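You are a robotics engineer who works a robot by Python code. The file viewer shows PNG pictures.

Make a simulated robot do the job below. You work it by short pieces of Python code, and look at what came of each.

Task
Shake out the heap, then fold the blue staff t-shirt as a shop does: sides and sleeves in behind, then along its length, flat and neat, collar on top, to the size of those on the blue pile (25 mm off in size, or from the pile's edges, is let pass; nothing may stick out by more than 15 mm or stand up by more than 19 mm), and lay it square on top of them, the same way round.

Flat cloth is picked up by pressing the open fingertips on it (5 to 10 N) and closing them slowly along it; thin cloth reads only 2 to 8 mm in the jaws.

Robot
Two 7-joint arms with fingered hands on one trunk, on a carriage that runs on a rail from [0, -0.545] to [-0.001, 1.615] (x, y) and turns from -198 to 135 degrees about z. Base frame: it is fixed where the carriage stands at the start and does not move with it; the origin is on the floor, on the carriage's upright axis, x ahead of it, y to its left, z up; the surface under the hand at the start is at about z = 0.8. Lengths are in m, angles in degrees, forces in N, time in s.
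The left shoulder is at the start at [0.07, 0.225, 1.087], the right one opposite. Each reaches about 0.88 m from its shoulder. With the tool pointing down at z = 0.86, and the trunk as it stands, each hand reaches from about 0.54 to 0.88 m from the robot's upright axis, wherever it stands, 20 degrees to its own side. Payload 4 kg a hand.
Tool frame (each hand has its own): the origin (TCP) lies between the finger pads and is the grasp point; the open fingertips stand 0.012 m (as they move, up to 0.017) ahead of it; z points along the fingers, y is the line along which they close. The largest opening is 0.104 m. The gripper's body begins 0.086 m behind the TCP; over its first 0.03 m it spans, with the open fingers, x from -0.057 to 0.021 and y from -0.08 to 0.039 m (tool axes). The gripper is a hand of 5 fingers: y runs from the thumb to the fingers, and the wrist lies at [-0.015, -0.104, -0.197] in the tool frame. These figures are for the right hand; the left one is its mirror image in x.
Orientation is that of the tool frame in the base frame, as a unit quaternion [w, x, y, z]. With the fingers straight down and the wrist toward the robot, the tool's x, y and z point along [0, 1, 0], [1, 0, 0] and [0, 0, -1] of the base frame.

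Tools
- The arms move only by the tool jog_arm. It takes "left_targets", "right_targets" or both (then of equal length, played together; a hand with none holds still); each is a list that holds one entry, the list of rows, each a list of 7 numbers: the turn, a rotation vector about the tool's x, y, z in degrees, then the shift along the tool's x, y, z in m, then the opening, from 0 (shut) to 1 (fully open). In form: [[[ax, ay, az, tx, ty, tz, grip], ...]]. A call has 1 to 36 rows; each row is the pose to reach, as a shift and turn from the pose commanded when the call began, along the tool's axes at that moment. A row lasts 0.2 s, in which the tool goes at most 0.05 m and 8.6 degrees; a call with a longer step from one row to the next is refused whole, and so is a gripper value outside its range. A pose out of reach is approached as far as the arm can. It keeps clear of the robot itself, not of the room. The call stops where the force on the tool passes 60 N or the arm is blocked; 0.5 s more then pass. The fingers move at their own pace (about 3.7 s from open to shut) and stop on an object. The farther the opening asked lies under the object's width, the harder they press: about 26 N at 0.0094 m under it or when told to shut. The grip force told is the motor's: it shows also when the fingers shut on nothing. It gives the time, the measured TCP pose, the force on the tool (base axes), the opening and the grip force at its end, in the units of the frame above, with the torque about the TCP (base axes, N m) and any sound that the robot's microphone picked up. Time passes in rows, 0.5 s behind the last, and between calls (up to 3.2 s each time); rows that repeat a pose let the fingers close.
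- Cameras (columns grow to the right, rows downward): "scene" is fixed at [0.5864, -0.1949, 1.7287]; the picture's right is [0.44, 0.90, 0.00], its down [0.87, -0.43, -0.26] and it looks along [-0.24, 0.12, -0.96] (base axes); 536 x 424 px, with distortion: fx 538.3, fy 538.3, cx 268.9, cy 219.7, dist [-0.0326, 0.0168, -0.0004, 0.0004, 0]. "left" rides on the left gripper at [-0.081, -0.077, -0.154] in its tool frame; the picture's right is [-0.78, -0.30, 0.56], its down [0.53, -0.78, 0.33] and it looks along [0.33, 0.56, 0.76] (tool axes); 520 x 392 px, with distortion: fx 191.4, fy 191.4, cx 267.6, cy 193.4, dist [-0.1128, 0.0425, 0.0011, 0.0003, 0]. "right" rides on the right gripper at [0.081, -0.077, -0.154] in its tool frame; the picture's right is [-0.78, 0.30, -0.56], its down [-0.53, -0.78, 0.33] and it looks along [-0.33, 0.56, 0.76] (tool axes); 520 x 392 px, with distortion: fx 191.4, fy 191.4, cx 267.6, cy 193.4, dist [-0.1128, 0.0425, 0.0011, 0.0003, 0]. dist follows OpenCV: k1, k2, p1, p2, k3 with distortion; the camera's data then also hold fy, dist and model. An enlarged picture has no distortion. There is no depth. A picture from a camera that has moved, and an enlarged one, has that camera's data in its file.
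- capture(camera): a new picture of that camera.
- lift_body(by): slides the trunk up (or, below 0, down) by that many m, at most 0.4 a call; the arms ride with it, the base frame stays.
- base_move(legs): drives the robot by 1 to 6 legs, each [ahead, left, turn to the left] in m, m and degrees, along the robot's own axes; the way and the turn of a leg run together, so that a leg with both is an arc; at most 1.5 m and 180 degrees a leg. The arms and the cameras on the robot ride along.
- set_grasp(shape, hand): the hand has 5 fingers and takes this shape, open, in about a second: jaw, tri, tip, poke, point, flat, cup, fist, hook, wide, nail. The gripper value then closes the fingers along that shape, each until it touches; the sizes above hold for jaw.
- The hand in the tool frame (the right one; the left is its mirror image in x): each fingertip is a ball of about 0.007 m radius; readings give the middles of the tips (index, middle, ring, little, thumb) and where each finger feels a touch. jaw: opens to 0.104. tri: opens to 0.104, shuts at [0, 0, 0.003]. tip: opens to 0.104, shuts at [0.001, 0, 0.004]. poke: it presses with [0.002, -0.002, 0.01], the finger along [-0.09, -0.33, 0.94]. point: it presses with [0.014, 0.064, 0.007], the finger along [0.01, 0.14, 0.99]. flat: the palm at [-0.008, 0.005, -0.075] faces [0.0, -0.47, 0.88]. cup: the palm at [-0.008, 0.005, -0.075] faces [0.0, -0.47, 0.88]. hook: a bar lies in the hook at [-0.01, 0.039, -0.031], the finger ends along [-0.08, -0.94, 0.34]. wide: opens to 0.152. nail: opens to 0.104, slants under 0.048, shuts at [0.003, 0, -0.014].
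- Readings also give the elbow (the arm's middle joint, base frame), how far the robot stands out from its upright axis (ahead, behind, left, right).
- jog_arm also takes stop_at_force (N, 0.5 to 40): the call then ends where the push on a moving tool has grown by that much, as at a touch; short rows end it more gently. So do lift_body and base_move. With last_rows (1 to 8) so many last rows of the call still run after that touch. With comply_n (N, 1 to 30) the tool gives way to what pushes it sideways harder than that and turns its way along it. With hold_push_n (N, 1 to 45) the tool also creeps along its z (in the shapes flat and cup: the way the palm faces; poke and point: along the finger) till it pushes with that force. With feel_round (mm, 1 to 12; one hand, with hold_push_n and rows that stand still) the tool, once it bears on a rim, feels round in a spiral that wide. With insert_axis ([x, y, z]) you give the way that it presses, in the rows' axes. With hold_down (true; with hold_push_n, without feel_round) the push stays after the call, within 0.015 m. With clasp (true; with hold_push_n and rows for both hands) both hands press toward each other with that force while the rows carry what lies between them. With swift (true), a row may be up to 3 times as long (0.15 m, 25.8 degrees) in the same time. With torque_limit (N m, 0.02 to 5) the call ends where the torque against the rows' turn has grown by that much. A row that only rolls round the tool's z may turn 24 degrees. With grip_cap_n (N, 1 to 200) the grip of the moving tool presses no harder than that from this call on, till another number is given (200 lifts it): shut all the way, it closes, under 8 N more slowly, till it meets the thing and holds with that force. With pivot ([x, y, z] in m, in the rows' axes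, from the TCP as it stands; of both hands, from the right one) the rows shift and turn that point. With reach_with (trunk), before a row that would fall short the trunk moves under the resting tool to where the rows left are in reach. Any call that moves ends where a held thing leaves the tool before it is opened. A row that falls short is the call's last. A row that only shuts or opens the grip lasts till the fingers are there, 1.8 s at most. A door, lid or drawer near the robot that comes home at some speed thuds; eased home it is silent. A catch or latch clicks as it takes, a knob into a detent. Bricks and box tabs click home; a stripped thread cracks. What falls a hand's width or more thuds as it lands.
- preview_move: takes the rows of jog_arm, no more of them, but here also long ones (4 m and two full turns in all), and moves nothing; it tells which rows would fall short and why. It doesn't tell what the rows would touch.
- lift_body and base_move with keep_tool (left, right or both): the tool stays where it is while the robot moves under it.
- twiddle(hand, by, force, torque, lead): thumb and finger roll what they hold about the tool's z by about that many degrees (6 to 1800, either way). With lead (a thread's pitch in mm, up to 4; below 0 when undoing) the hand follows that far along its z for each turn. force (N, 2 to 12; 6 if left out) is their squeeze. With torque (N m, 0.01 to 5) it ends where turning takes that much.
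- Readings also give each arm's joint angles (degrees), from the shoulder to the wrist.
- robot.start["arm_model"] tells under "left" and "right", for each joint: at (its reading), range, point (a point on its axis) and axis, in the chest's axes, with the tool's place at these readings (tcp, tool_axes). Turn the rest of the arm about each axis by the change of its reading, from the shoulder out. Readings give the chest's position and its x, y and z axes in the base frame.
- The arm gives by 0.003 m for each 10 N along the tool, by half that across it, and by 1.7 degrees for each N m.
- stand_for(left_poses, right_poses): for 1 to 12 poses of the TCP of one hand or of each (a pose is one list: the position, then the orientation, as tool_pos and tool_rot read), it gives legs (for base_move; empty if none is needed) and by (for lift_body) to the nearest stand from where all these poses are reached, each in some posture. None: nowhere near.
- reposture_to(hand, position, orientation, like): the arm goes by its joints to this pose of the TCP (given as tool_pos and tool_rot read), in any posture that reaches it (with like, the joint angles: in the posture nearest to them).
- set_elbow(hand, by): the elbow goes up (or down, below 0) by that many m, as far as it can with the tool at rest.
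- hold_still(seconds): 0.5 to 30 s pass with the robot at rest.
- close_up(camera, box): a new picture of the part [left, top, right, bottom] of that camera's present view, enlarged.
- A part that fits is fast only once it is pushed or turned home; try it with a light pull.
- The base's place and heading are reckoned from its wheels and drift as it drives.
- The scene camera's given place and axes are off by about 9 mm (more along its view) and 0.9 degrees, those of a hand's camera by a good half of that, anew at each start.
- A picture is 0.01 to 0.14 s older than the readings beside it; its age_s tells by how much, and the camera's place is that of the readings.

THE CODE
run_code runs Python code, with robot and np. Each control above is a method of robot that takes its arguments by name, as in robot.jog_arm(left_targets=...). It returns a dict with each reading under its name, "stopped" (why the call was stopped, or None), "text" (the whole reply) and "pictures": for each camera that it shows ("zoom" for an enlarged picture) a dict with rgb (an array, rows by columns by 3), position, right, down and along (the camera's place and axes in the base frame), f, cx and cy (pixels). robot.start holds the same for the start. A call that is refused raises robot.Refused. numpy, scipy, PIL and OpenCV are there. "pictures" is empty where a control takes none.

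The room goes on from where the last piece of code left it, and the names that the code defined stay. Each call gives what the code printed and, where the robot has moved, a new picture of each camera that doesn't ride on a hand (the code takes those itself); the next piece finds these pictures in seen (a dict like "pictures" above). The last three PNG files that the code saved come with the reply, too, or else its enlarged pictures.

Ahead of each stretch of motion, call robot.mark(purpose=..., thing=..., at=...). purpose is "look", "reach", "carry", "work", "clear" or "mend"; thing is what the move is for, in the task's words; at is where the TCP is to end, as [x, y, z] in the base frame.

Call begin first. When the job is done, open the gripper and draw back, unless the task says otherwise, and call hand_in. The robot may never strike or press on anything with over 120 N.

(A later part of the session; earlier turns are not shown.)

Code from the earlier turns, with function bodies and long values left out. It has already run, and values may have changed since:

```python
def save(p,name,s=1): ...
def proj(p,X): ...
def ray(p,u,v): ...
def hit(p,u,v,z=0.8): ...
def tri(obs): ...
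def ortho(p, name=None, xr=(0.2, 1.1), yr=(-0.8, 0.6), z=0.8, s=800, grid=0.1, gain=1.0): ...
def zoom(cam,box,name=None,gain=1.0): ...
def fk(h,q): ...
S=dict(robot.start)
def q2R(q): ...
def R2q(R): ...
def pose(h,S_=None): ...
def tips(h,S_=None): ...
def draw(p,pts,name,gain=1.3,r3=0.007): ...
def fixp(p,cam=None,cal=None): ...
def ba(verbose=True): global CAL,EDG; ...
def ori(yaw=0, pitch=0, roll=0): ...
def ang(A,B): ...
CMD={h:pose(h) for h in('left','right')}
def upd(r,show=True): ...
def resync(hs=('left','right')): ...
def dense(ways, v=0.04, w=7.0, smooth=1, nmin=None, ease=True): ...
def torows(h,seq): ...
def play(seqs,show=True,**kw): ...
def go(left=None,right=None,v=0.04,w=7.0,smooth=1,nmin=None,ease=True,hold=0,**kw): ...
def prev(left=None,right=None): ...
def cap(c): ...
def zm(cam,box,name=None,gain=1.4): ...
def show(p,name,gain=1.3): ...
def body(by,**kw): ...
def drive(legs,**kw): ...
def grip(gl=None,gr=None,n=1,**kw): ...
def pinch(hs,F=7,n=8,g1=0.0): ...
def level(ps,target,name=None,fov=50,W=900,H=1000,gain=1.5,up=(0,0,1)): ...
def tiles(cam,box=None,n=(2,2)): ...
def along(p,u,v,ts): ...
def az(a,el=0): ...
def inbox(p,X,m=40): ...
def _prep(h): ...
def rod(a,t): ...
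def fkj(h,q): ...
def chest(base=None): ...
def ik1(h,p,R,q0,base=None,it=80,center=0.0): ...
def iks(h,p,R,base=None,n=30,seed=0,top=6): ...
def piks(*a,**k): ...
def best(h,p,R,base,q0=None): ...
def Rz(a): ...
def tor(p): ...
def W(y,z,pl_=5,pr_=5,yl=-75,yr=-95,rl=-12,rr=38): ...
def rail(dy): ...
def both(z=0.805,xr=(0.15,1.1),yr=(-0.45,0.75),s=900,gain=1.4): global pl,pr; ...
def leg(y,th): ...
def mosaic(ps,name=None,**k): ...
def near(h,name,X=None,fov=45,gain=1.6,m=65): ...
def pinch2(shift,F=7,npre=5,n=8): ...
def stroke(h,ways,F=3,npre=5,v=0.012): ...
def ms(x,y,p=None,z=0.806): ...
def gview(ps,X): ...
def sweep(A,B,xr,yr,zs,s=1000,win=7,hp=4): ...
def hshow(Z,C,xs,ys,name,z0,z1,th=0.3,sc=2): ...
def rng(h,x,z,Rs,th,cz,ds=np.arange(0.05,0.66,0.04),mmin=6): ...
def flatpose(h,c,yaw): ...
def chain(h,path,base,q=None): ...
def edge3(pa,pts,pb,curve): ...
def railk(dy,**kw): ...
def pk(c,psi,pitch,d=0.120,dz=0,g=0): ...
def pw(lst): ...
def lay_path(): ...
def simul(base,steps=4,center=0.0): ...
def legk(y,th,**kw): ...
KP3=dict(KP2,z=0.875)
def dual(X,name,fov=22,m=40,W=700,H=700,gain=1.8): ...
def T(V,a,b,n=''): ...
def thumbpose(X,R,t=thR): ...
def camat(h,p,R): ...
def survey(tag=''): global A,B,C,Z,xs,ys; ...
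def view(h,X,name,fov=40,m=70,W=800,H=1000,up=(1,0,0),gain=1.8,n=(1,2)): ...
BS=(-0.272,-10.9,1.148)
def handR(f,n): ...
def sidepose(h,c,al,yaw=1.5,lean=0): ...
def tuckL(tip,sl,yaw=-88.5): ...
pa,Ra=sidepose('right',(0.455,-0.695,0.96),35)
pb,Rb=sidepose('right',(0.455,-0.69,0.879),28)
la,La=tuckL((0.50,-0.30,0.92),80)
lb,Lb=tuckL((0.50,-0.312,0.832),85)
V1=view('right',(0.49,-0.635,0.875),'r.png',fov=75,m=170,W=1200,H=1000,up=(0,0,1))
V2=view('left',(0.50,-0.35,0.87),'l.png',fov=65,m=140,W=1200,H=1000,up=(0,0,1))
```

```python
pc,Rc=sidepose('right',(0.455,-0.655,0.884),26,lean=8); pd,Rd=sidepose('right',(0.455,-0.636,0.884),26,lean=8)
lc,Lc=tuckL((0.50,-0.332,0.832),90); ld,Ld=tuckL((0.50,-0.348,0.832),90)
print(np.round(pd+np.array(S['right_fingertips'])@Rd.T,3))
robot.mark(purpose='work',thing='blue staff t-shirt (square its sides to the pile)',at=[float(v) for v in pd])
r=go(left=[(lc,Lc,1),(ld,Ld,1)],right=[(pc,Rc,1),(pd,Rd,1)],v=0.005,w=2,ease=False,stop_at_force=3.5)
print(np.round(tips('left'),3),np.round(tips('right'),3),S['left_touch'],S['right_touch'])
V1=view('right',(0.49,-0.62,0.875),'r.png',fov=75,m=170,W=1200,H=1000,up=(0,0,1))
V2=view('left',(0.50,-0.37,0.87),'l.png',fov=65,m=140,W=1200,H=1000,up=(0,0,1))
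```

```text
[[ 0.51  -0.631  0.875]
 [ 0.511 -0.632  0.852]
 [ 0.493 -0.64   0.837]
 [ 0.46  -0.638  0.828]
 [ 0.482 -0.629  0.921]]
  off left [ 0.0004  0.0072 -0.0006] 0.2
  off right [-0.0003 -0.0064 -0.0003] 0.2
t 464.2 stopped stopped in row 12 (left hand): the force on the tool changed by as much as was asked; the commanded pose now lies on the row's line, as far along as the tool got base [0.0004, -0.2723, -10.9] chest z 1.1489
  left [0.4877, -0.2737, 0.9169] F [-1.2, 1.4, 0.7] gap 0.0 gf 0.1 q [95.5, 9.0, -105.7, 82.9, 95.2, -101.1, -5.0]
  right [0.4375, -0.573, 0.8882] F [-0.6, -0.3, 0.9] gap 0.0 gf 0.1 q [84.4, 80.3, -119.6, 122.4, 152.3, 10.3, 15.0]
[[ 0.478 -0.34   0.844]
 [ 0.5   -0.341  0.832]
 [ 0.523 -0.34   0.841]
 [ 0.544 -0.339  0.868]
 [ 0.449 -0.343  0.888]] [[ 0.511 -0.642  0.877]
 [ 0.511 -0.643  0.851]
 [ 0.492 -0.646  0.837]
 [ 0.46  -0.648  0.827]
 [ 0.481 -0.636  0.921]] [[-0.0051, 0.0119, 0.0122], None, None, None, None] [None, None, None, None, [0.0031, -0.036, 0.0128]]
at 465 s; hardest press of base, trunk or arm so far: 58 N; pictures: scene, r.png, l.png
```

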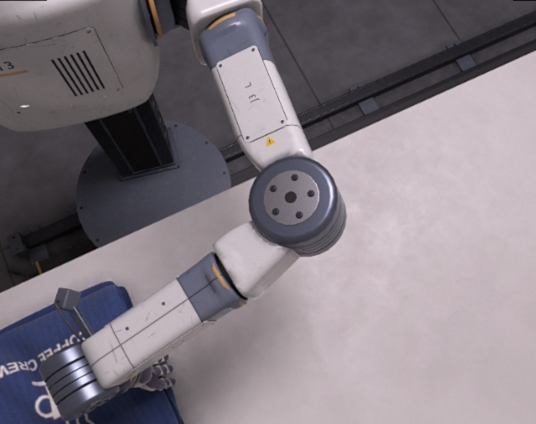

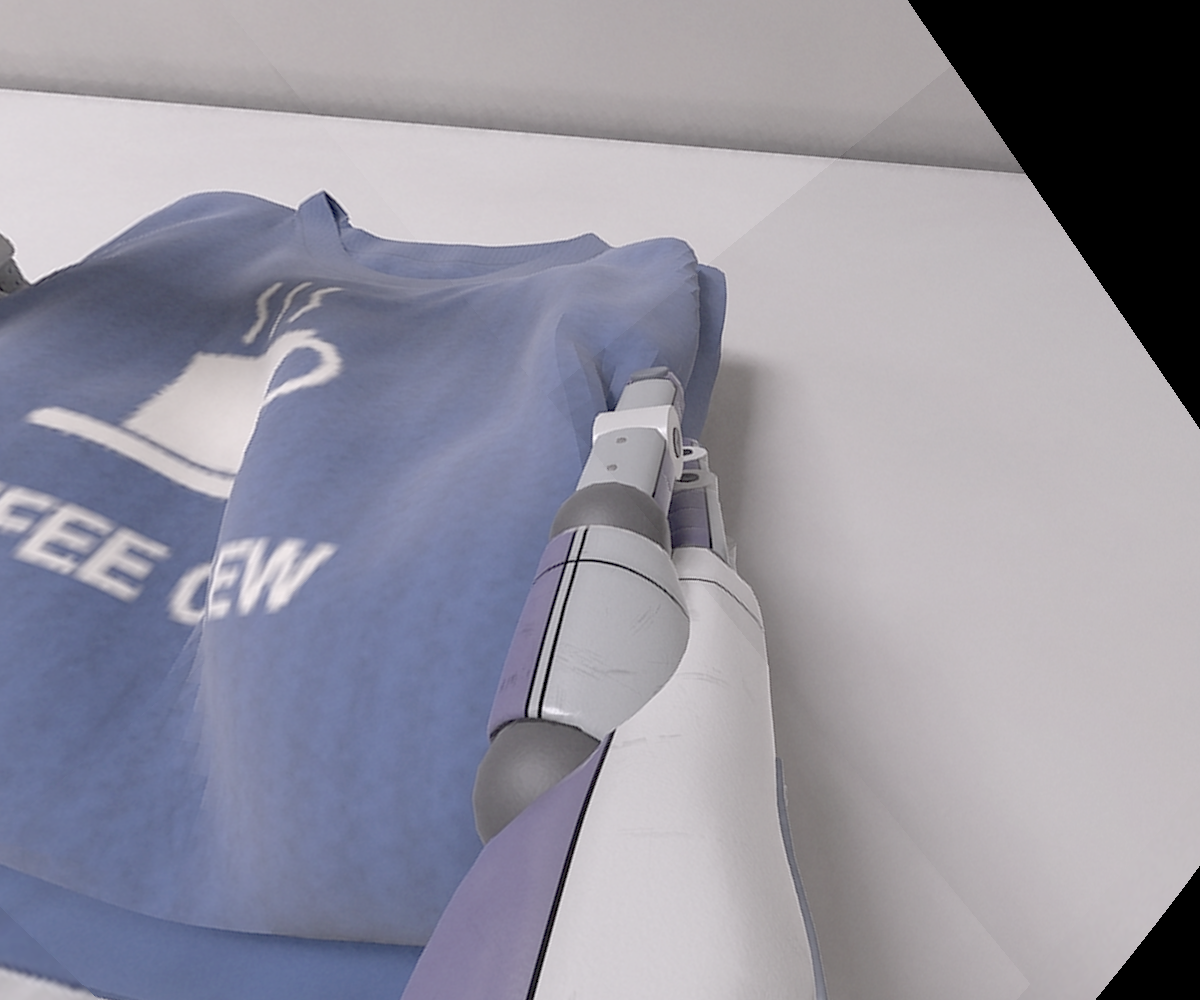

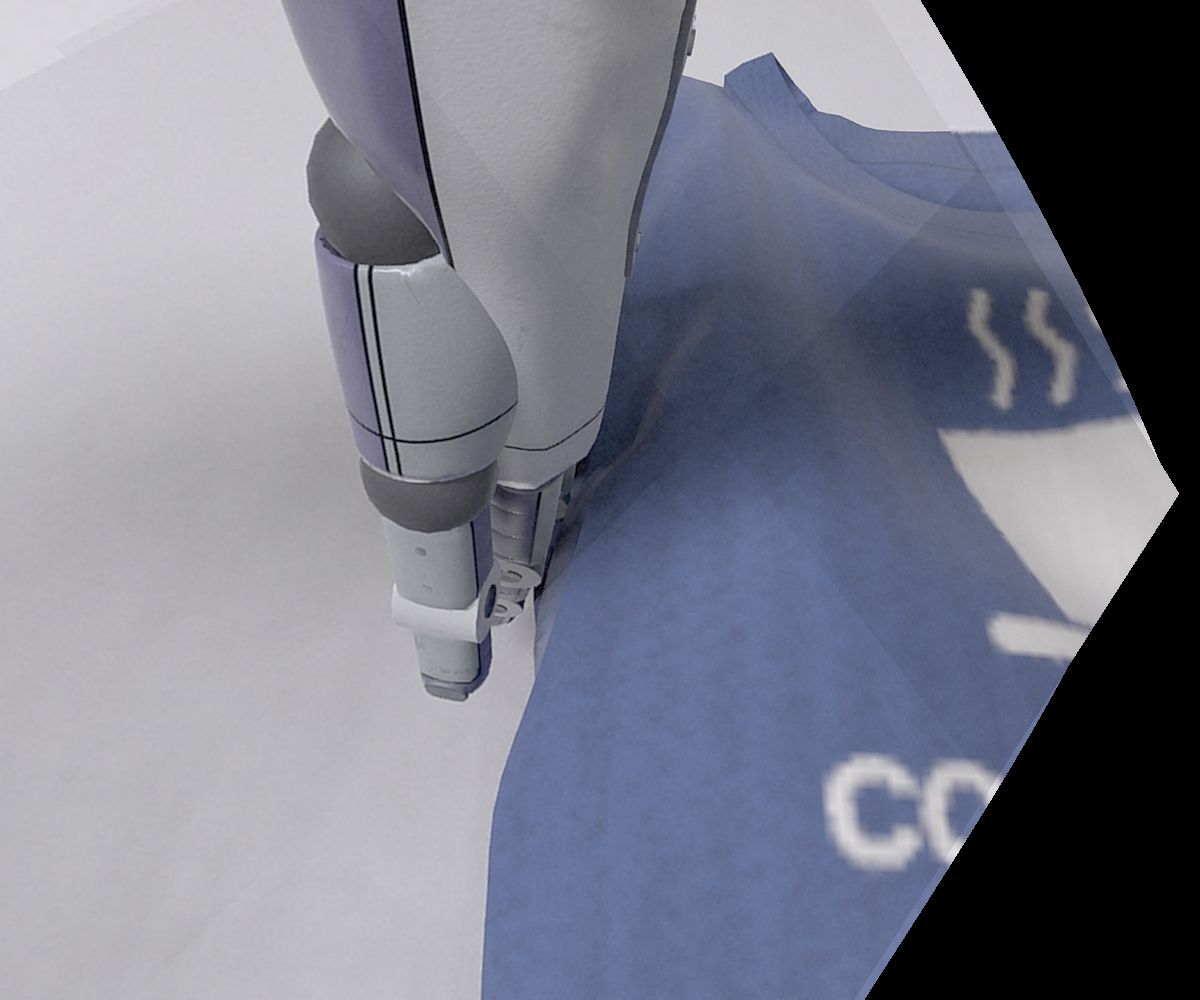

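```python
print(S['left_elbow'],S['right_elbow'])
pe,Re=sidepose('right',(0.455,-0.630,0.886),26,lean=7)
r=go(right=[(pe,Re,1)],v=0.003,w=2,ease=False,stop_at_force=3.5)
print(np.round(tips('right'),3),S['right_elbow'])
V1=view('right',(0.49,-0.62,0.875),'r.png',fov=75,m=170,W=1200,H=1000,up=(0,0,1))
V2=view('left',(0.50,-0.55,0.88),'l.png',fov=65,m=120,W=1200,H=1000,up=(0,0,1))
```

```text
[0.45, -0.092, 1.176] [0.034, -0.843, 1.132]
  off right [ 0.0002 -0.0115 -0.0025] 1.1
t 466.3 stopped stopped in row 4 (right hand): the force on the tool changed by as much as was asked; the commanded pose now lies on the row's line, as far along as the tool got base [0.0004, -0.2723, -10.9] chest z 1.149
  left [0.4877, -0.2737, 0.9169] F [-0.8, 2.3, 1.5] gap 0.0 gf 0.0 q [95.5, 9.1, -105.7, 83.0, 95.2, -101.1, -5.0]
  right [0.438, -0.5722, 0.8892] F [-0.8, -5.0, 0.7] gap 0.0 gf 0.0 q [84.1, 80.2, -119.4, 122.7, 152.4, 11.1, 15.3]
[[ 0.511 -0.642  0.878]
 [ 0.51  -0.644  0.853]
 [ 0.492 -0.646  0.838]
 [ 0.461 -0.646  0.829]
 [ 0.481 -0.635  0.922]] [0.034, -0.843, 1.131]
Traceback (most recent call last):
  File "code197", line 4, in view
    ts=tiles(h,box,(2,2))
  File "code16", line 23, in tiles
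    out.append(zm(cam,[max(0,xs[i]-6),max(0,ys[j]-6),min(w,xs[i+1]+6),min(h,ys[j+1]+6)]))
               ~~^^^^^^^^^^^^^^^^^^^^^^^^^^^^^^^^^^^^^^^^^^^^^^^^^^^^^^^^^^^^^^^^^^^^^^^
  File "code9", line 70, in zm
    return fixp(zoom(cam,box,name,gain),cam)
                ~~~~^^^^^^^^^^^^^^^^^^^
  File "code3", line 3, in zoom
    r=robot.close_up(camera=cam,box=list(map(int,box))); p=r['pictures']['zoom']
Refused: -77 is not a number from 0 to 520
at 466 s; hardest press of base, trunk or arm so far: 58 N; pictures: scene, r.png
```

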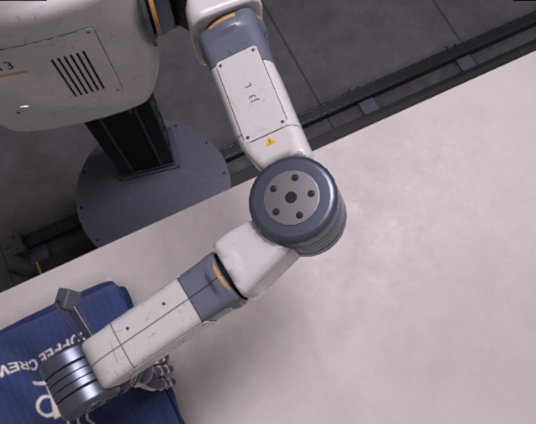

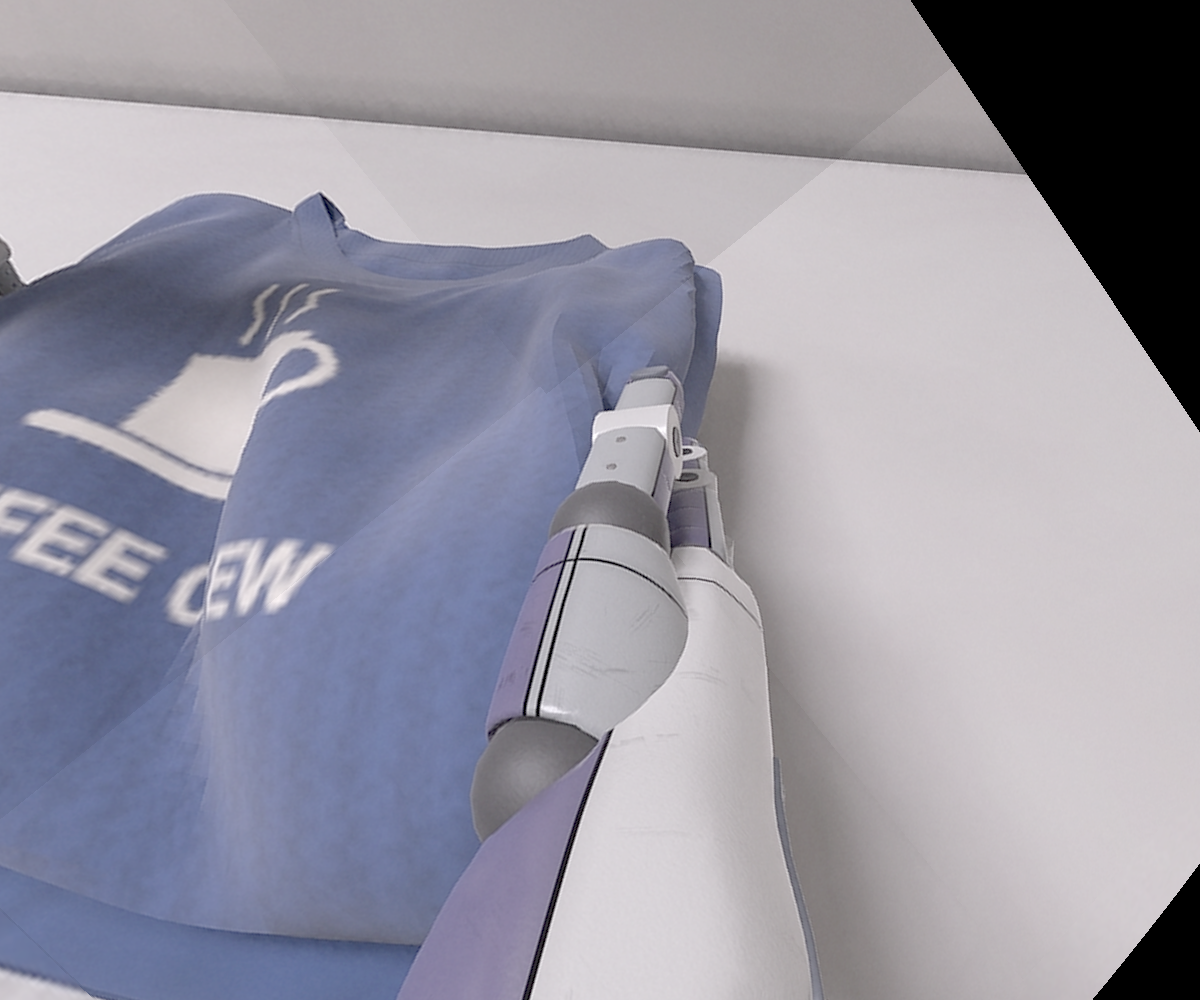

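```python
resync()
pL,RL=CMD['left']; pR,RR=CMD['right']
robot.mark(purpose='work',thing='blue staff t-shirt (square its sides at the shoulders)',at=[float(v) for v in pR+[0.13,0.003,0]])
r=go(left=[(pL+[0.003,0.016,0],RL,1),(pL+[0.09,0.02,0],RL,1)],right=[(pR+[0.003,-0.02,0],RR,1),(pR+[0.13,-0.02,0],RR,1)],v=0.02,w=3,smooth=0)
print(np.round(tips('left'),3),np.round(tips('right'),3),S['left_elbow'],S['right_elbow'])
V1=view('right',(0.57,-0.63,0.87),'r.png',fov=75,m=150,W=1200,H=1000,up=(0,0,1))
V2=view('left',(0.54,-0.36,0.87),'l.png',fov=65,m=120,W=1200,H=1000,up=(0,0,1))
sc=tiles('scene',[0,260,200,424],(2,2)); mosaic(sc,'m.png',**KP3);
```

```text
t 469.0 stopped None base [0.0004, -0.2723, -10.9] chest z 1.1496
  left [0.5776, -0.2539, 0.9166] F [-1.2, -0.5, 1.1] gap 0.0 gf 0.1 q [93.9, 7.6, -106.5, 64.1, 91.2, -100.6, -22.4]
  right [0.5682, -0.5875, 0.8891] F [-0.7, -0.1, 0.2] gap 0.0 gf 0.1 q [83.5, 62.1, -112.6, 98.5, 142.3, 1.8, 35.1]
[[ 0.567 -0.321  0.844]
 [ 0.59  -0.32   0.833]
 [ 0.613 -0.321  0.841]
 [ 0.634 -0.319  0.868]
 [ 0.539 -0.323  0.889]] [[ 0.642 -0.656  0.876]
 [ 0.642 -0.657  0.852]
 [ 0.623 -0.66   0.837]
 [ 0.59  -0.663  0.827]
 [ 0.613 -0.65   0.921]] [0.45, -0.101, 1.167] [0.14, -0.823, 1.122]
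at 469 s; hardest press of base, trunk or arm so far: 58 N; pictures: scene, r.png, l.png, m.png
```

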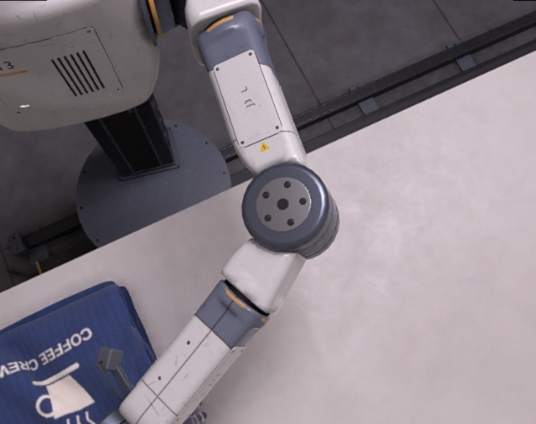

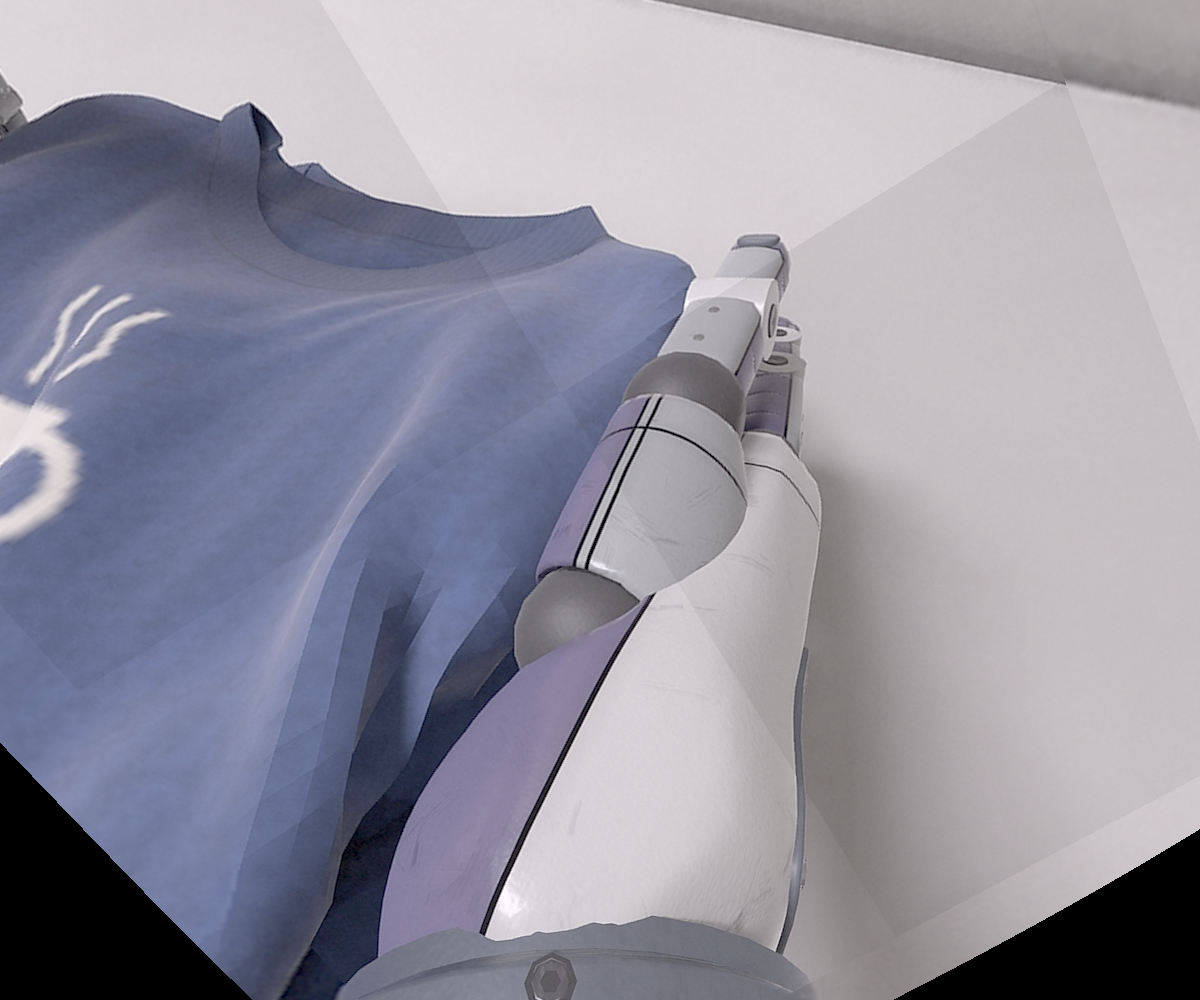

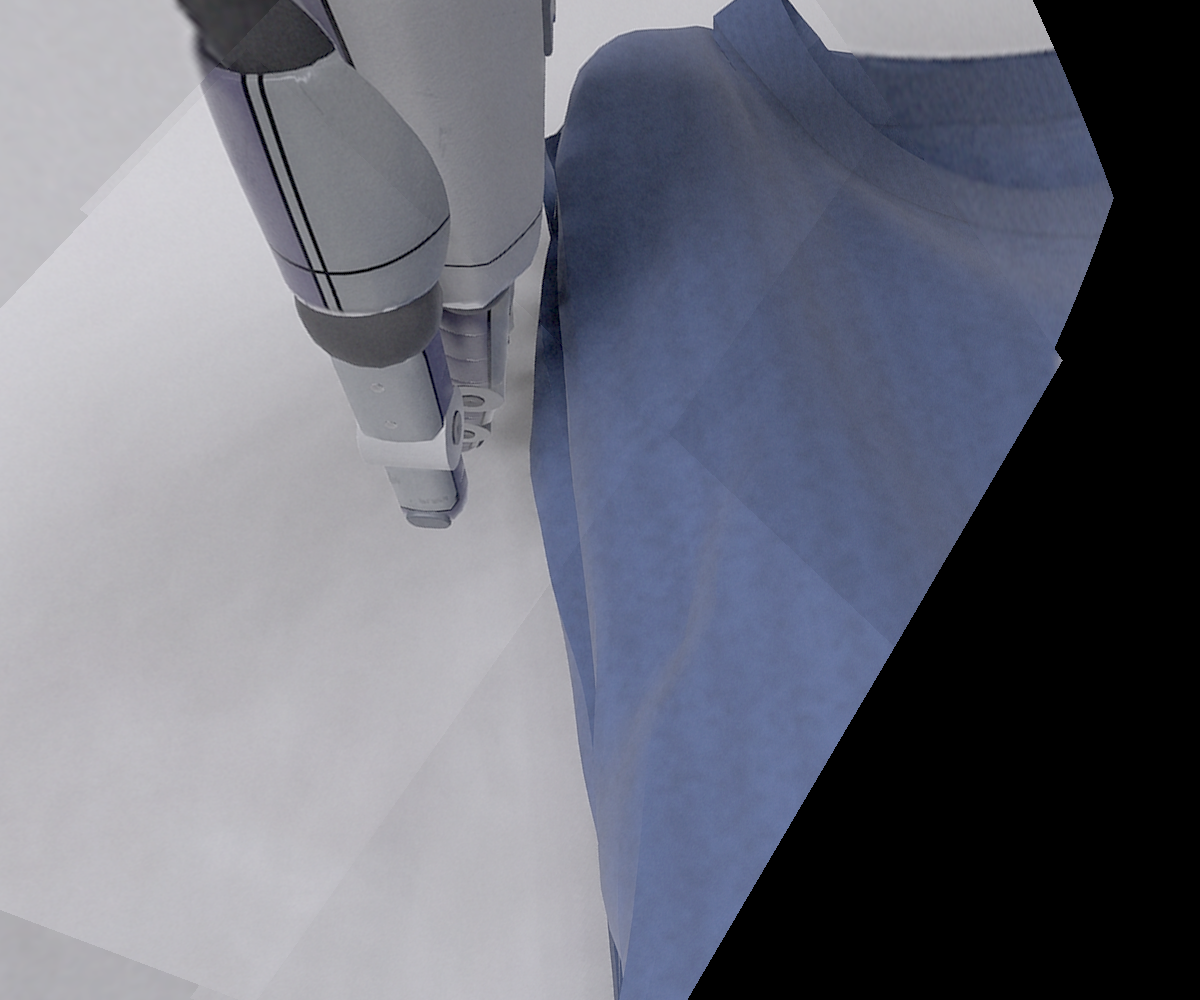

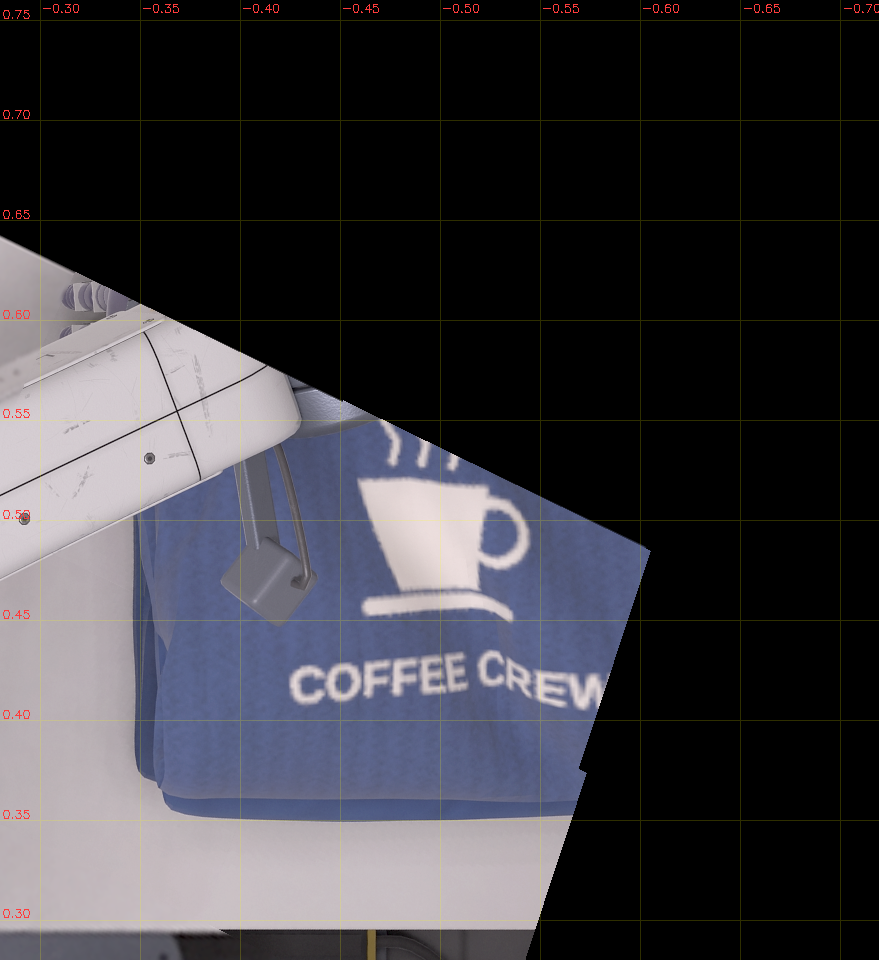

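```python
pL,RL=CMD['left']; pR,RR=CMD['right']
r=go(left=[(pL+[0,-0.021,0],RL,1)],right=[(pR+[0,0.018,0],RR,1)],v=0.003,w=2,ease=False,stop_at_force=2.5)
print(np.round(tips('left'),3),np.round(tips('right'),3))
V2=view('left',(0.56,-0.36,0.87),'l.png',fov=65,m=120,W=1200,H=1000,up=(0,0,1))
```

```text
t 470.9 stopped None base [0.0004, -0.2723, -10.9] chest z 1.1496
  left [0.5775, -0.2741, 0.9164] F [-0.5, 1.6, 2.5] gap 0.0 gf 0.1 q [93.2, 4.0, -105.9, 59.8, 91.0, -101.3, -23.0]
  right [0.5675, -0.5703, 0.8894] F [-0.4, -0.7, 0.7] gap 0.0 gf 0.0 q [87.2, 60.2, -117.9, 100.4, 144.1, 5.6, 35.4]
[[ 0.567 -0.341  0.843]
 [ 0.59  -0.337  0.832]
 [ 0.613 -0.341  0.841]
 [ 0.634 -0.339  0.868]
 [ 0.54  -0.343  0.888]] [[ 0.641 -0.639  0.877]
 [ 0.641 -0.64   0.852]
 [ 0.623 -0.643  0.837]
 [ 0.59  -0.646  0.827]
 [ 0.612 -0.633  0.921]]
at 471 s; hardest press of base, trunk or arm so far: 58 N; pictures: scene, l.png
```

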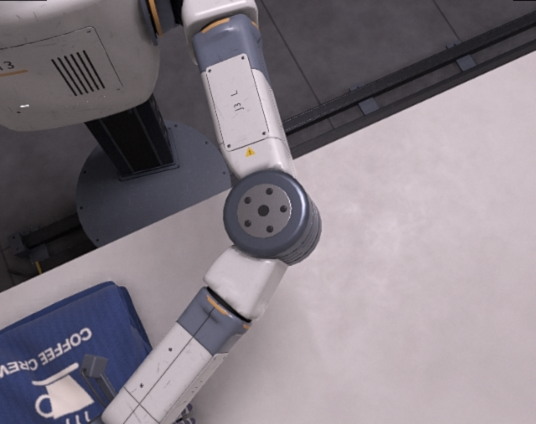

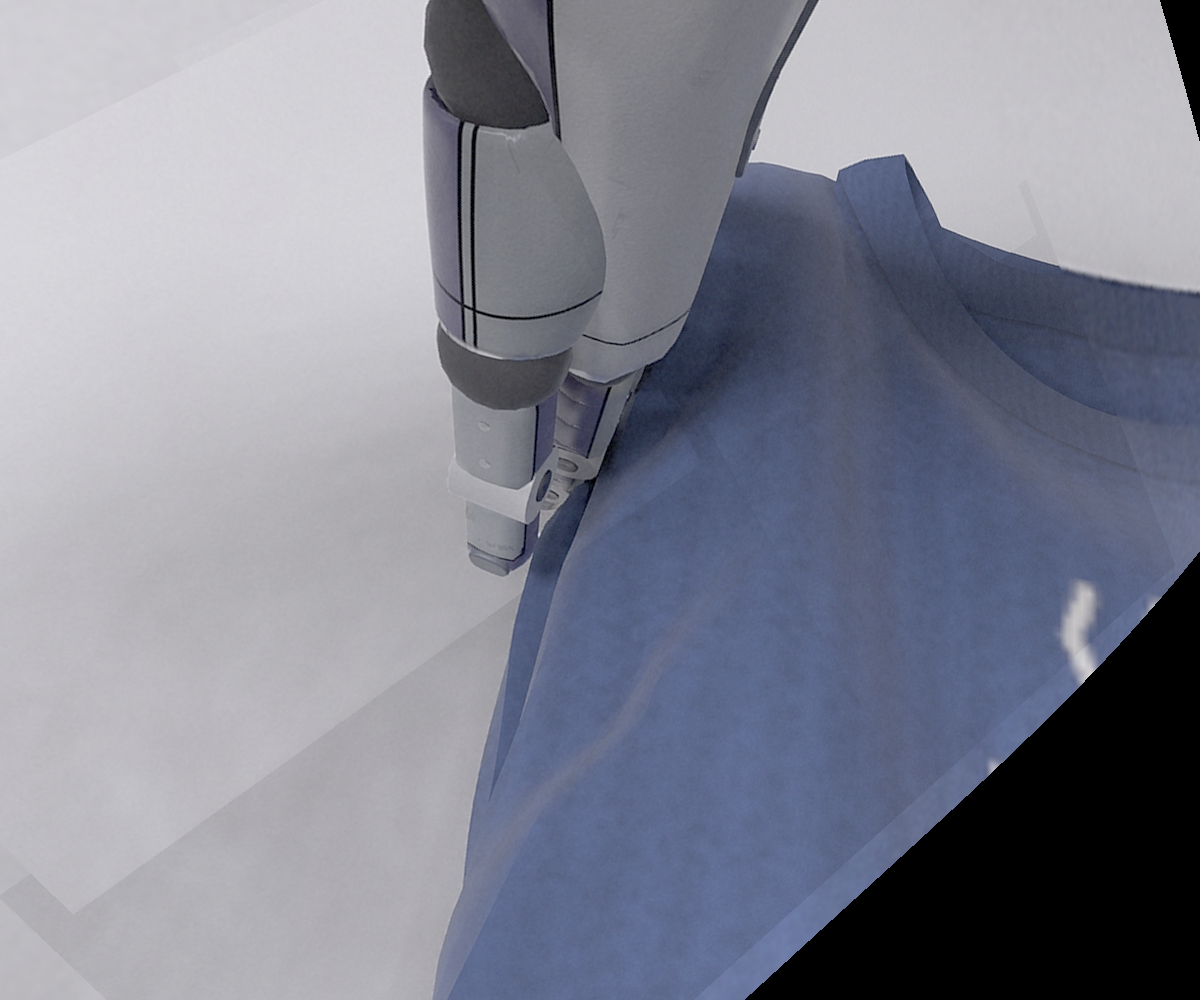

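```python
def patpose(h,c,yaw,tilt=3,roll=0):
    R=ori(yaw,28.1-tilt,roll); sx=-1 if h=='right' else 1
    off=np.array([0.006*sx,0.05,-0.051])
    return np.array(c)-R@off,R
resync()
pL,RL=CMD['left']; pR,RR=CMD['right']
l1=tuckL((0.595,-0.325,0.875),80); l2=tuckL((0.61,-0.37,0.925),45); l3=patpose('left',(0.625,-0.41,0.93),-75)
r1=sidepose('right',(0.585,-0.655,0.92),24,lean=12); r2=sidepose('right',(0.585,-0.635,0.965),15,lean=45,yaw=5); r3=patpose('right',(0.595,-0.588,0.935),8,5)
WL=[(pL+[0,0.012,0.002],RL,1),(*l1,1),(*l2,1),(*l3,1)]; WR=[(pR+[0,-0.012,0.002],RR,1),(*r1,1),(*r2,1),(*r3,1)]
prev(left=WL,right=WR)
print(chain('right',[w[:2] for w in WR],BS,np.array(S['right_joint angles'])),chain('left',[w[:2] for w in WL],BS,np.array(S['left_joint angles'])))
for h,W_ in(('left',WL),('right',WR)):
    for w in W_: print(h,np.round((w[0]+np.array(S[h+'_fingertips'])@w[1].T),3).tolist())
```

```text
right hand would fall short: row 6, 7 (row 6: joint 3, 5 at its end (1 is at the shoulder); short by 0.014 m and 14.0 degrees; another posture of the arm reaches the last pose; with reach_with the robot looks for a place from which the rows are in reach)
left fingertips at the last pose, as now bent (base frame): [[0.621, -0.467, 0.925], [0.646, -0.471, 0.922], [0.665, -0.457, 0.926], [0.68, -0.427, 0.927], [0.582, -0.431, 0.929]]
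right fingertips at the last pose, as now bent (base frame): [[0.646, -0.563, 0.931], [0.659, -0.583, 0.928], [0.652, -0.606, 0.929], [0.631, -0.632, 0.933], [0.596, -0.541, 0.934]]
[23, 11, -1, -1] [15, 19, 37, 54]
left [[0.567, -0.329, 0.845], [0.59, -0.325, 0.834], [0.613, -0.329, 0.843], [0.634, -0.327, 0.87], [0.54, -0.331, 0.89]]
left [[0.572, -0.322, 0.887], [0.595, -0.321, 0.876], [0.618, -0.323, 0.885], [0.638, -0.317, 0.911], [0.544, -0.317, 0.932]]
left [[0.587, -0.361, 0.933], [0.61, -0.366, 0.923], [0.632, -0.363, 0.933], [0.653, -0.342, 0.951], [0.558, -0.331, 0.966]]
left [[0.621, -0.466, 0.925], [0.646, -0.47, 0.922], [0.666, -0.456, 0.927], [0.679, -0.425, 0.927], [0.583, -0.43, 0.929]]
right [[0.641, -0.651, 0.879], [0.641, -0.652, 0.854], [0.623, -0.655, 0.839], [0.59, -0.658, 0.829], [0.612, -0.645, 0.923]]
right [[0.642, -0.655, 0.915], [0.642, -0.658, 0.891], [0.624, -0.662, 0.875], [0.592, -0.666, 0.864], [0.61, -0.645, 0.958]]
right [[0.641, -0.627, 0.968], [0.647, -0.643, 0.949], [0.633, -0.657, 0.936], [0.604, -0.672, 0.925], [0.601, -0.603, 0.994]]
right [[0.646, -0.563, 0.93], [0.659, -0.583, 0.928], [0.652, -0.606, 0.929], [0.631, -0.633, 0.932], [0.596, -0.542, 0.934]]
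at 471 s; hardest press of base, trunk or arm so far: 58 N; pictures: scene
```

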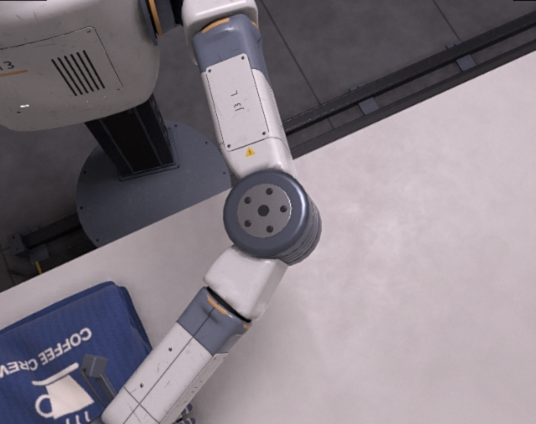

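```python
r1=sidepose('right',(0.585,-0.66,0.93),46,lean=8); r2=sidepose('right',(0.585,-0.64,0.975),36,lean=50,yaw=-4); r3=patpose('right',(0.595,-0.59,0.935),0,6)
WR=[(pR+[0,-0.012,0.002],RR,1),(*r1,1),(*r2,1),(*r3,1)]
prev(left=WL,right=WR)
d=dense({'right':WR},0.03,7,0,None,False)['right']; q=np.array(S['right_joint angles'])
for p,R,g in d:
    q,e,mg,el=ik1('right',p,R,q,BS,it=40,center=0.05); t=p+np.array(S['right_fingertips'])@R.T; print(np.round(q),round(e,4),np.round(el,2),np.round(t[:,2].min(),3),np.round(t[:,1].max(),3))
```

```text
every row is in reach
left fingertips at the last pose, as now bent (base frame): [[0.621, -0.467, 0.925], [0.646, -0.471, 0.922], [0.665, -0.457, 0.926], [0.68, -0.427, 0.927], [0.582, -0.431, 0.929]]
right fingertips at the last pose, as now bent (base frame): [[0.649, -0.572, 0.93], [0.659, -0.594, 0.927], [0.649, -0.616, 0.928], [0.624, -0.639, 0.932], [0.602, -0.544, 0.934]]
[ 100.   58. -131.  101.  139.    4.   48.] 0.0 [ 0.16 -0.82  1.17] 0.837 -0.647
[ 114.   52. -145.  101.  135.    1.   64.] 0.0 [ 0.18 -0.8   1.22] 0.852 -0.65
[ 118.   51. -145.  100.  121.   -9.   85.] 0.0 [ 0.18 -0.8   1.24] 0.868 -0.653
[ 116.   53. -138.  101.   97.  -18.  105.] 0.0 [ 0.17 -0.8   1.23] 0.879 -0.652
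[ 108.   56. -125.  103.   76.  -29.  117.] 0.0 [ 0.17 -0.81  1.2 ] 0.888 -0.648
[ 100.   58. -113.  105.   65.  -39.  120.] 0.0 [ 0.17 -0.82  1.18] 0.898 -0.643
[  94.   57. -105.  108.   56.  -47.  121.] 0.0 [ 0.17 -0.81  1.16] 0.908 -0.637
[ 90.  56. -99. 109.  49. -55. 121.] 0.0 [ 0.18 -0.81  1.14] 0.919 -0.631
[ 86.  55. -94. 111.  42. -62. 120.] 0.0 [ 0.18 -0.81  1.13] 0.929 -0.623
[ 82.  53. -91. 112.  36. -67. 118.] 0.0 [ 0.19 -0.8   1.12] 0.938 -0.615
[ 79.  54. -89. 112.  33. -65. 112.] 0.0 [ 0.19 -0.8   1.11] 0.938 -0.606
[ 76.  54. -87. 113.  30. -63. 106.] 0.0 [ 0.18 -0.8   1.1 ] 0.938 -0.597
[ 74.  54. -86. 113.  27. -61. 100.] 0.0 [ 0.18 -0.81  1.09] 0.938 -0.588
[ 72.  55. -85. 113.  25. -59.  94.] 0.0 [ 0.17 -0.81  1.08] 0.937 -0.579
[ 70.  55. -85. 112.  22. -56.  88.] 0.0 [ 0.17 -0.81  1.08] 0.937 -0.57
[ 68.  56. -84. 112.  20. -53.  83.] 0.0 [ 0.17 -0.81  1.07] 0.935 -0.561
[ 67.  56. -84. 112.  18. -50.  77.] 0.0 [ 0.16 -0.81  1.07] 0.932 -0.552
[ 65.  56. -84. 111.  17. -47.  71.] 0.0 [ 0.16 -0.81  1.06] 0.927 -0.544
at 471 s; hardest press of base, trunk or arm so far: 58 N; pictures: scene
```

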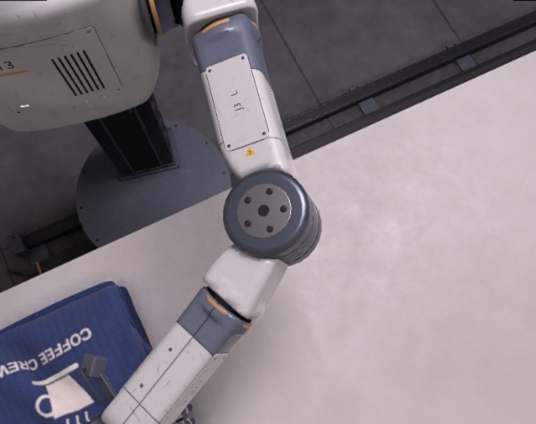

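```python
r0=sidepose('right',(0.585,-0.662,0.897),33,lean=7,yaw=11); r1=sidepose('right',(0.585,-0.664,0.94),47,lean=10,yaw=10); r2=sidepose('right',(0.585,-0.635,0.972),32,lean=52,yaw=4); r3=patpose('right',(0.595,-0.59,0.932),4,6)
WR=[(*r0,1),(*r1,1),(*r2,1),(*r3,1)]
d=dense({'right':WR},0.03,7,0,None,False)['right']; q=np.array(S['right_joint angles'])
for p,R,g in d:
    q,e,mg,el=ik1('right',p,R,q,BS,it=40,center=0.05); t=p+np.array(S['right_fingertips'])@R.T; print(np.round(q),round(e,4),np.round(el,2),np.round(t[:,2].min(),3),np.round(t[:,1].max(),3))
prev(left=WL,right=WR)
```

```text
[  87.   63. -112.   97.  130.   -9.   48.] 0.0 [ 0.14 -0.83  1.13] 0.835 -0.645
[  86.   63. -106.   95.  121.  -21.   57.] 0.0 [ 0.14 -0.83  1.13] 0.849 -0.651
[  91.   62. -106.   96.  109.  -30.   74.] 0.0 [ 0.14 -0.83  1.15] 0.871 -0.652
[  92.   61. -102.   96.  100.  -38.   84.] 0.0 [ 0.15 -0.82  1.15] 0.886 -0.65
[ 90.  61. -99. 100.  87. -39.  91.] 0.0 [ 0.15 -0.82  1.15] 0.893 -0.645
[ 88.  61. -96. 103.  75. -41.  97.] 0.0 [ 0.15 -0.82  1.14] 0.902 -0.639
[ 85.  61. -93. 106.  64. -44. 101.] 0.0 [ 0.15 -0.82  1.13] 0.91 -0.631
[ 82.  60. -90. 109.  54. -48. 104.] 0.0 [ 0.15 -0.82  1.12] 0.919 -0.623
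[ 79.  59. -88. 111.  44. -53. 106.] 0.0 [ 0.16 -0.82  1.11] 0.927 -0.614
[ 76.  58. -85. 113.  35. -57. 107.] 0.0 [ 0.16 -0.81  1.1 ] 0.936 -0.605
[ 74.  58. -84. 113.  33. -56. 101.] 0.0 [ 0.16 -0.81  1.09] 0.936 -0.596
[ 72.  58. -83. 113.  30. -54.  95.] 0.0 [ 0.16 -0.81  1.09] 0.936 -0.587
[ 70.  58. -83. 113.  28. -52.  89.] 0.0 [ 0.16 -0.81  1.08] 0.936 -0.578
[ 68.  58. -83. 112.  25. -49.  84.] 0.0 [ 0.16 -0.81  1.08] 0.935 -0.569
[ 67.  58. -82. 112.  23. -47.  78.] 0.0 [ 0.15 -0.81  1.07] 0.933 -0.56
[ 65.  57. -82. 111.  21. -45.  72.] 0.0 [ 0.15 -0.81  1.07] 0.929 -0.552
[ 64.  57. -83. 110.  19. -42.  66.] 0.0 [ 0.15 -0.81  1.06] 0.924 -0.544
every row is in reach
left fingertips at the last pose, as now bent (base frame): [[0.621, -0.467, 0.925], [0.646, -0.471, 0.922], [0.665, -0.457, 0.926], [0.68, -0.427, 0.927], [0.582, -0.431, 0.929]]
right fingertips at the last pose, as now bent (base frame): [[0.647, -0.568, 0.927], [0.659, -0.589, 0.924], [0.65, -0.612, 0.925], [0.628, -0.637, 0.929], [0.599, -0.544, 0.931]]
at 471 s; hardest press of base, trunk or arm so far: 58 N; pictures: scene
```

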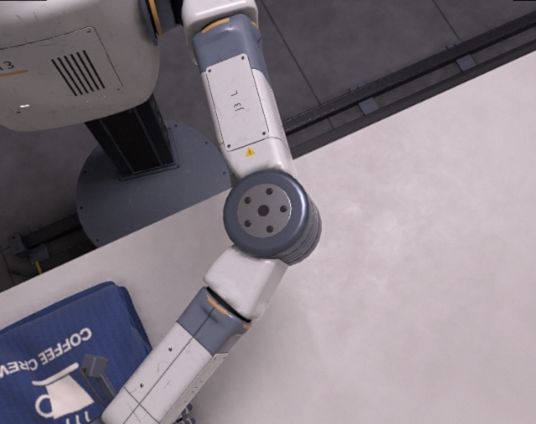

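```python
r0=sidepose('right',(0.585,-0.668,0.897),33,lean=7,yaw=11); r1=sidepose('right',(0.585,-0.672,0.94),47,lean=10,yaw=10)
WR=[(*r0,1),(*r1,1),(*r2,1),(*r3,1)]; WL[0]=(pL+[0,0.016,0.002],RL,1); l1=tuckL((0.595,-0.32,0.885),80); WL[1]=(*l1,1)
robot.mark(purpose='reach',thing='blue staff t-shirt (to pat the shoulders flat)',at=[float(v) for v in r3[0]])
r=go(left=WL,right=WR,v=0.03,w=7,smooth=0)
print(np.round(tips('left'),3),np.round(tips('right'),3),S['left_elbow'],S['right_elbow'])
show(cap('left'),'l.png'); show(cap('right'),'r.png')
```

```text
t 475.4 stopped None base [0.0004, -0.2723, -10.9] chest z 1.1492
  left [0.6136, -0.39, 0.8633] F [0.9, 1.0, 0.4] gap 0.0 gf 0.1 q [65.3, 33.4, -78.5, 84.2, 98.7, -27.1, -32.9]
  right [0.5677, -0.586, 0.8659] F [0.0, 0.4, -0.2] gap 0.0 gf 0.0 q [97.8, 52.5, -125.7, 109.9, 7.1, -36.6, 98.5]
[[ 0.622 -0.467  0.926]
 [ 0.646 -0.472  0.926]
 [ 0.666 -0.457  0.927]
 [ 0.68  -0.426  0.927]
 [ 0.583 -0.431  0.93 ]] [[ 0.647 -0.568  0.926]
 [ 0.659 -0.589  0.924]
 [ 0.651 -0.613  0.925]
 [ 0.627 -0.637  0.929]
 [ 0.599 -0.543  0.93 ]] [0.409, 0.055, 1.03] [0.191, -0.8, 1.167]
at 475 s; hardest press of base, trunk or arm so far: 58 N; pictures: scene, l.png, r.png
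```

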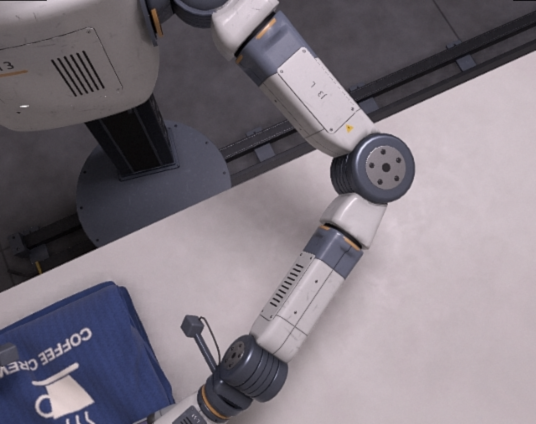

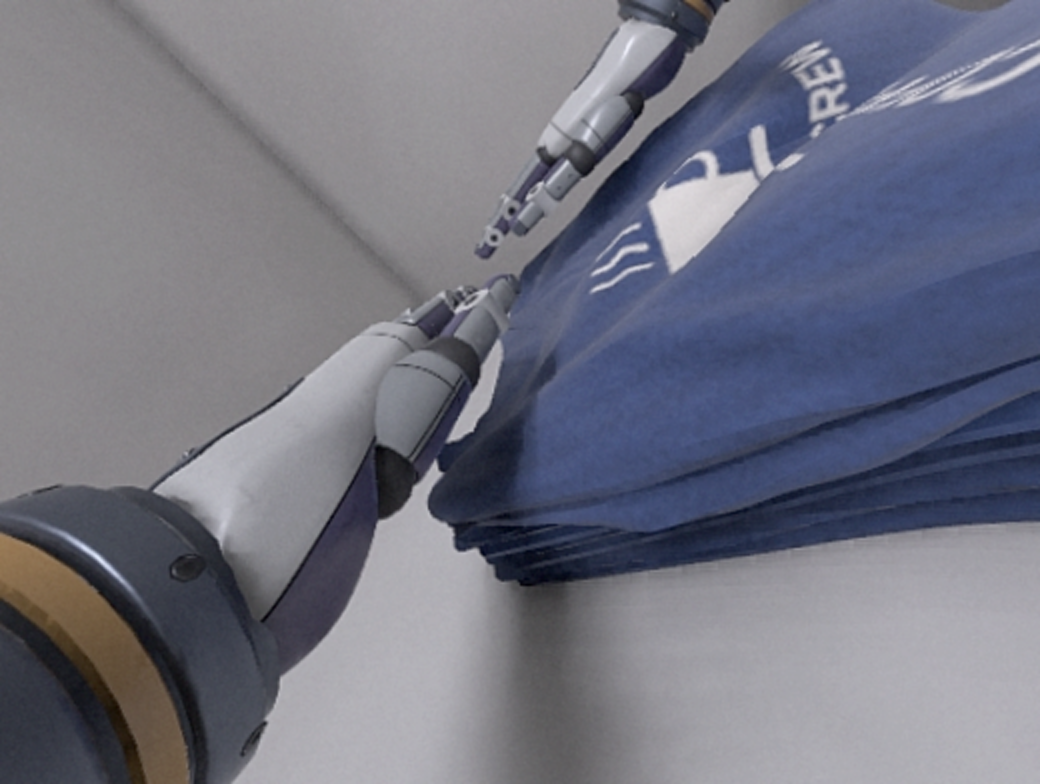

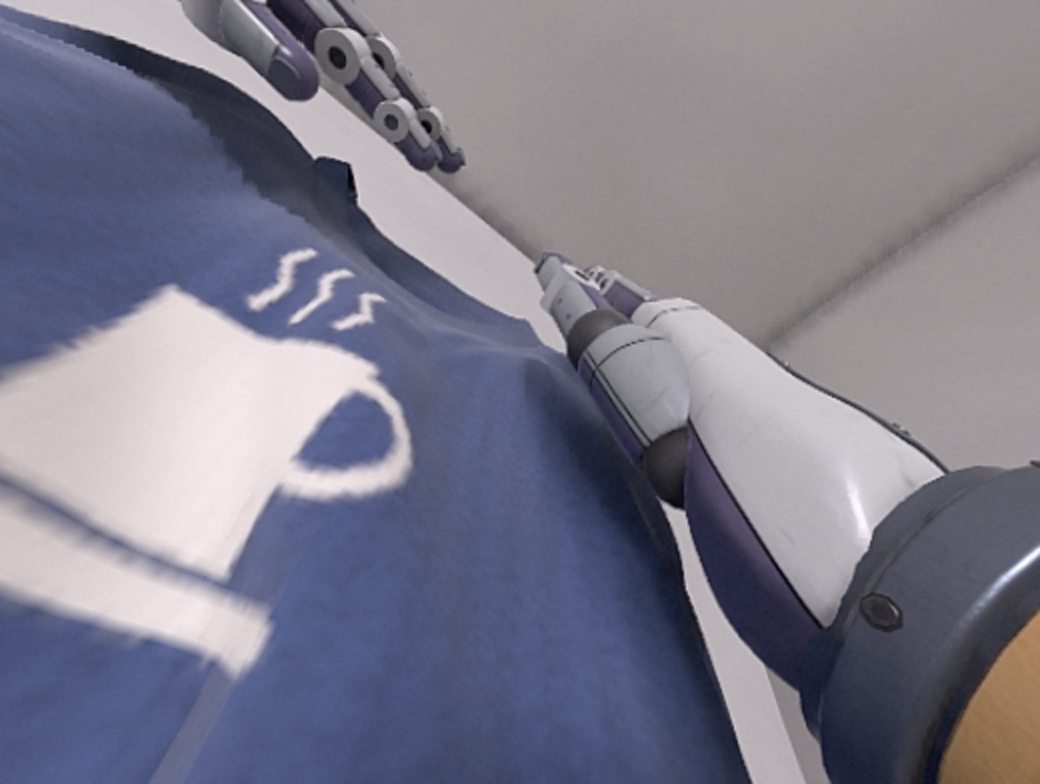

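```python
def sideview(h,X,name,fov=70,W=1400,H=700,gain=1.8):
    ts=tiles(h,[150,0,520,392] if h=='left' else [0,0,370,392],(3,3))
    return level(ts,np.array(X),name,fov=fov,W=W,H=H,gain=gain)
V2=sideview('left',(0.52,-0.45,0.87),'l.png',fov=60)
def pat(hs,F=10,dz=0.03,n=8):
    seq={}
    for h in hs:
        p,R=CMD[h]; seq[h]=[(p-[0,0,dz*min(1,(i+1)/2)],R,1) for i in range(n)]
    r=play(seq,hold_push_n=F)
    for h in hs: print(h,'tips z',np.round(tips(h)[:,2],3),'F',S.get(h+'_mean force'),S[h+'_touch'])
    return r
robot.mark(purpose='work',thing='blue staff t-shirt (pat the shoulders flat)',at=[0.568,-0.586,0.82])
r=pat(('left','right'),10,0.025,9)
V3=sideview('left',(0.52,-0.45,0.87),'r.png',fov=60)
```

```text
t 477.7 stopped None base [0.0004, -0.2723, -10.9] chest z 1.1492
  left [0.6126, -0.3878, 0.8096] F [1.2, 0.9, 3.6] gap 0.0 gf 0.0 q [58.3, 31.1, -75.6, 79.1, 101.5, -26.1, -42.7]
  right [0.5648, -0.5852, 0.8116] F [0.4, 0.0, 4.7] gap 0.0 gf 0.1 q [86.7, 51.4, -121.3, 105.5, -2.6, -36.8, 103.0]
left tips z [0.872 0.872 0.874 0.874 0.877] F [0.87, 0.89, 1.87] [None, [0.0112, 0.0934, -0.0402], None, None, None]
right tips z [0.872 0.871 0.873 0.874 0.876] F [0.53, 0.17, 2.17] [None, None, None, [-0.0543, 0.0715, -0.0306], None]
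at 478 s; hardest press of base, trunk or arm so far: 58 N; pictures: scene, l.png, r.png
```

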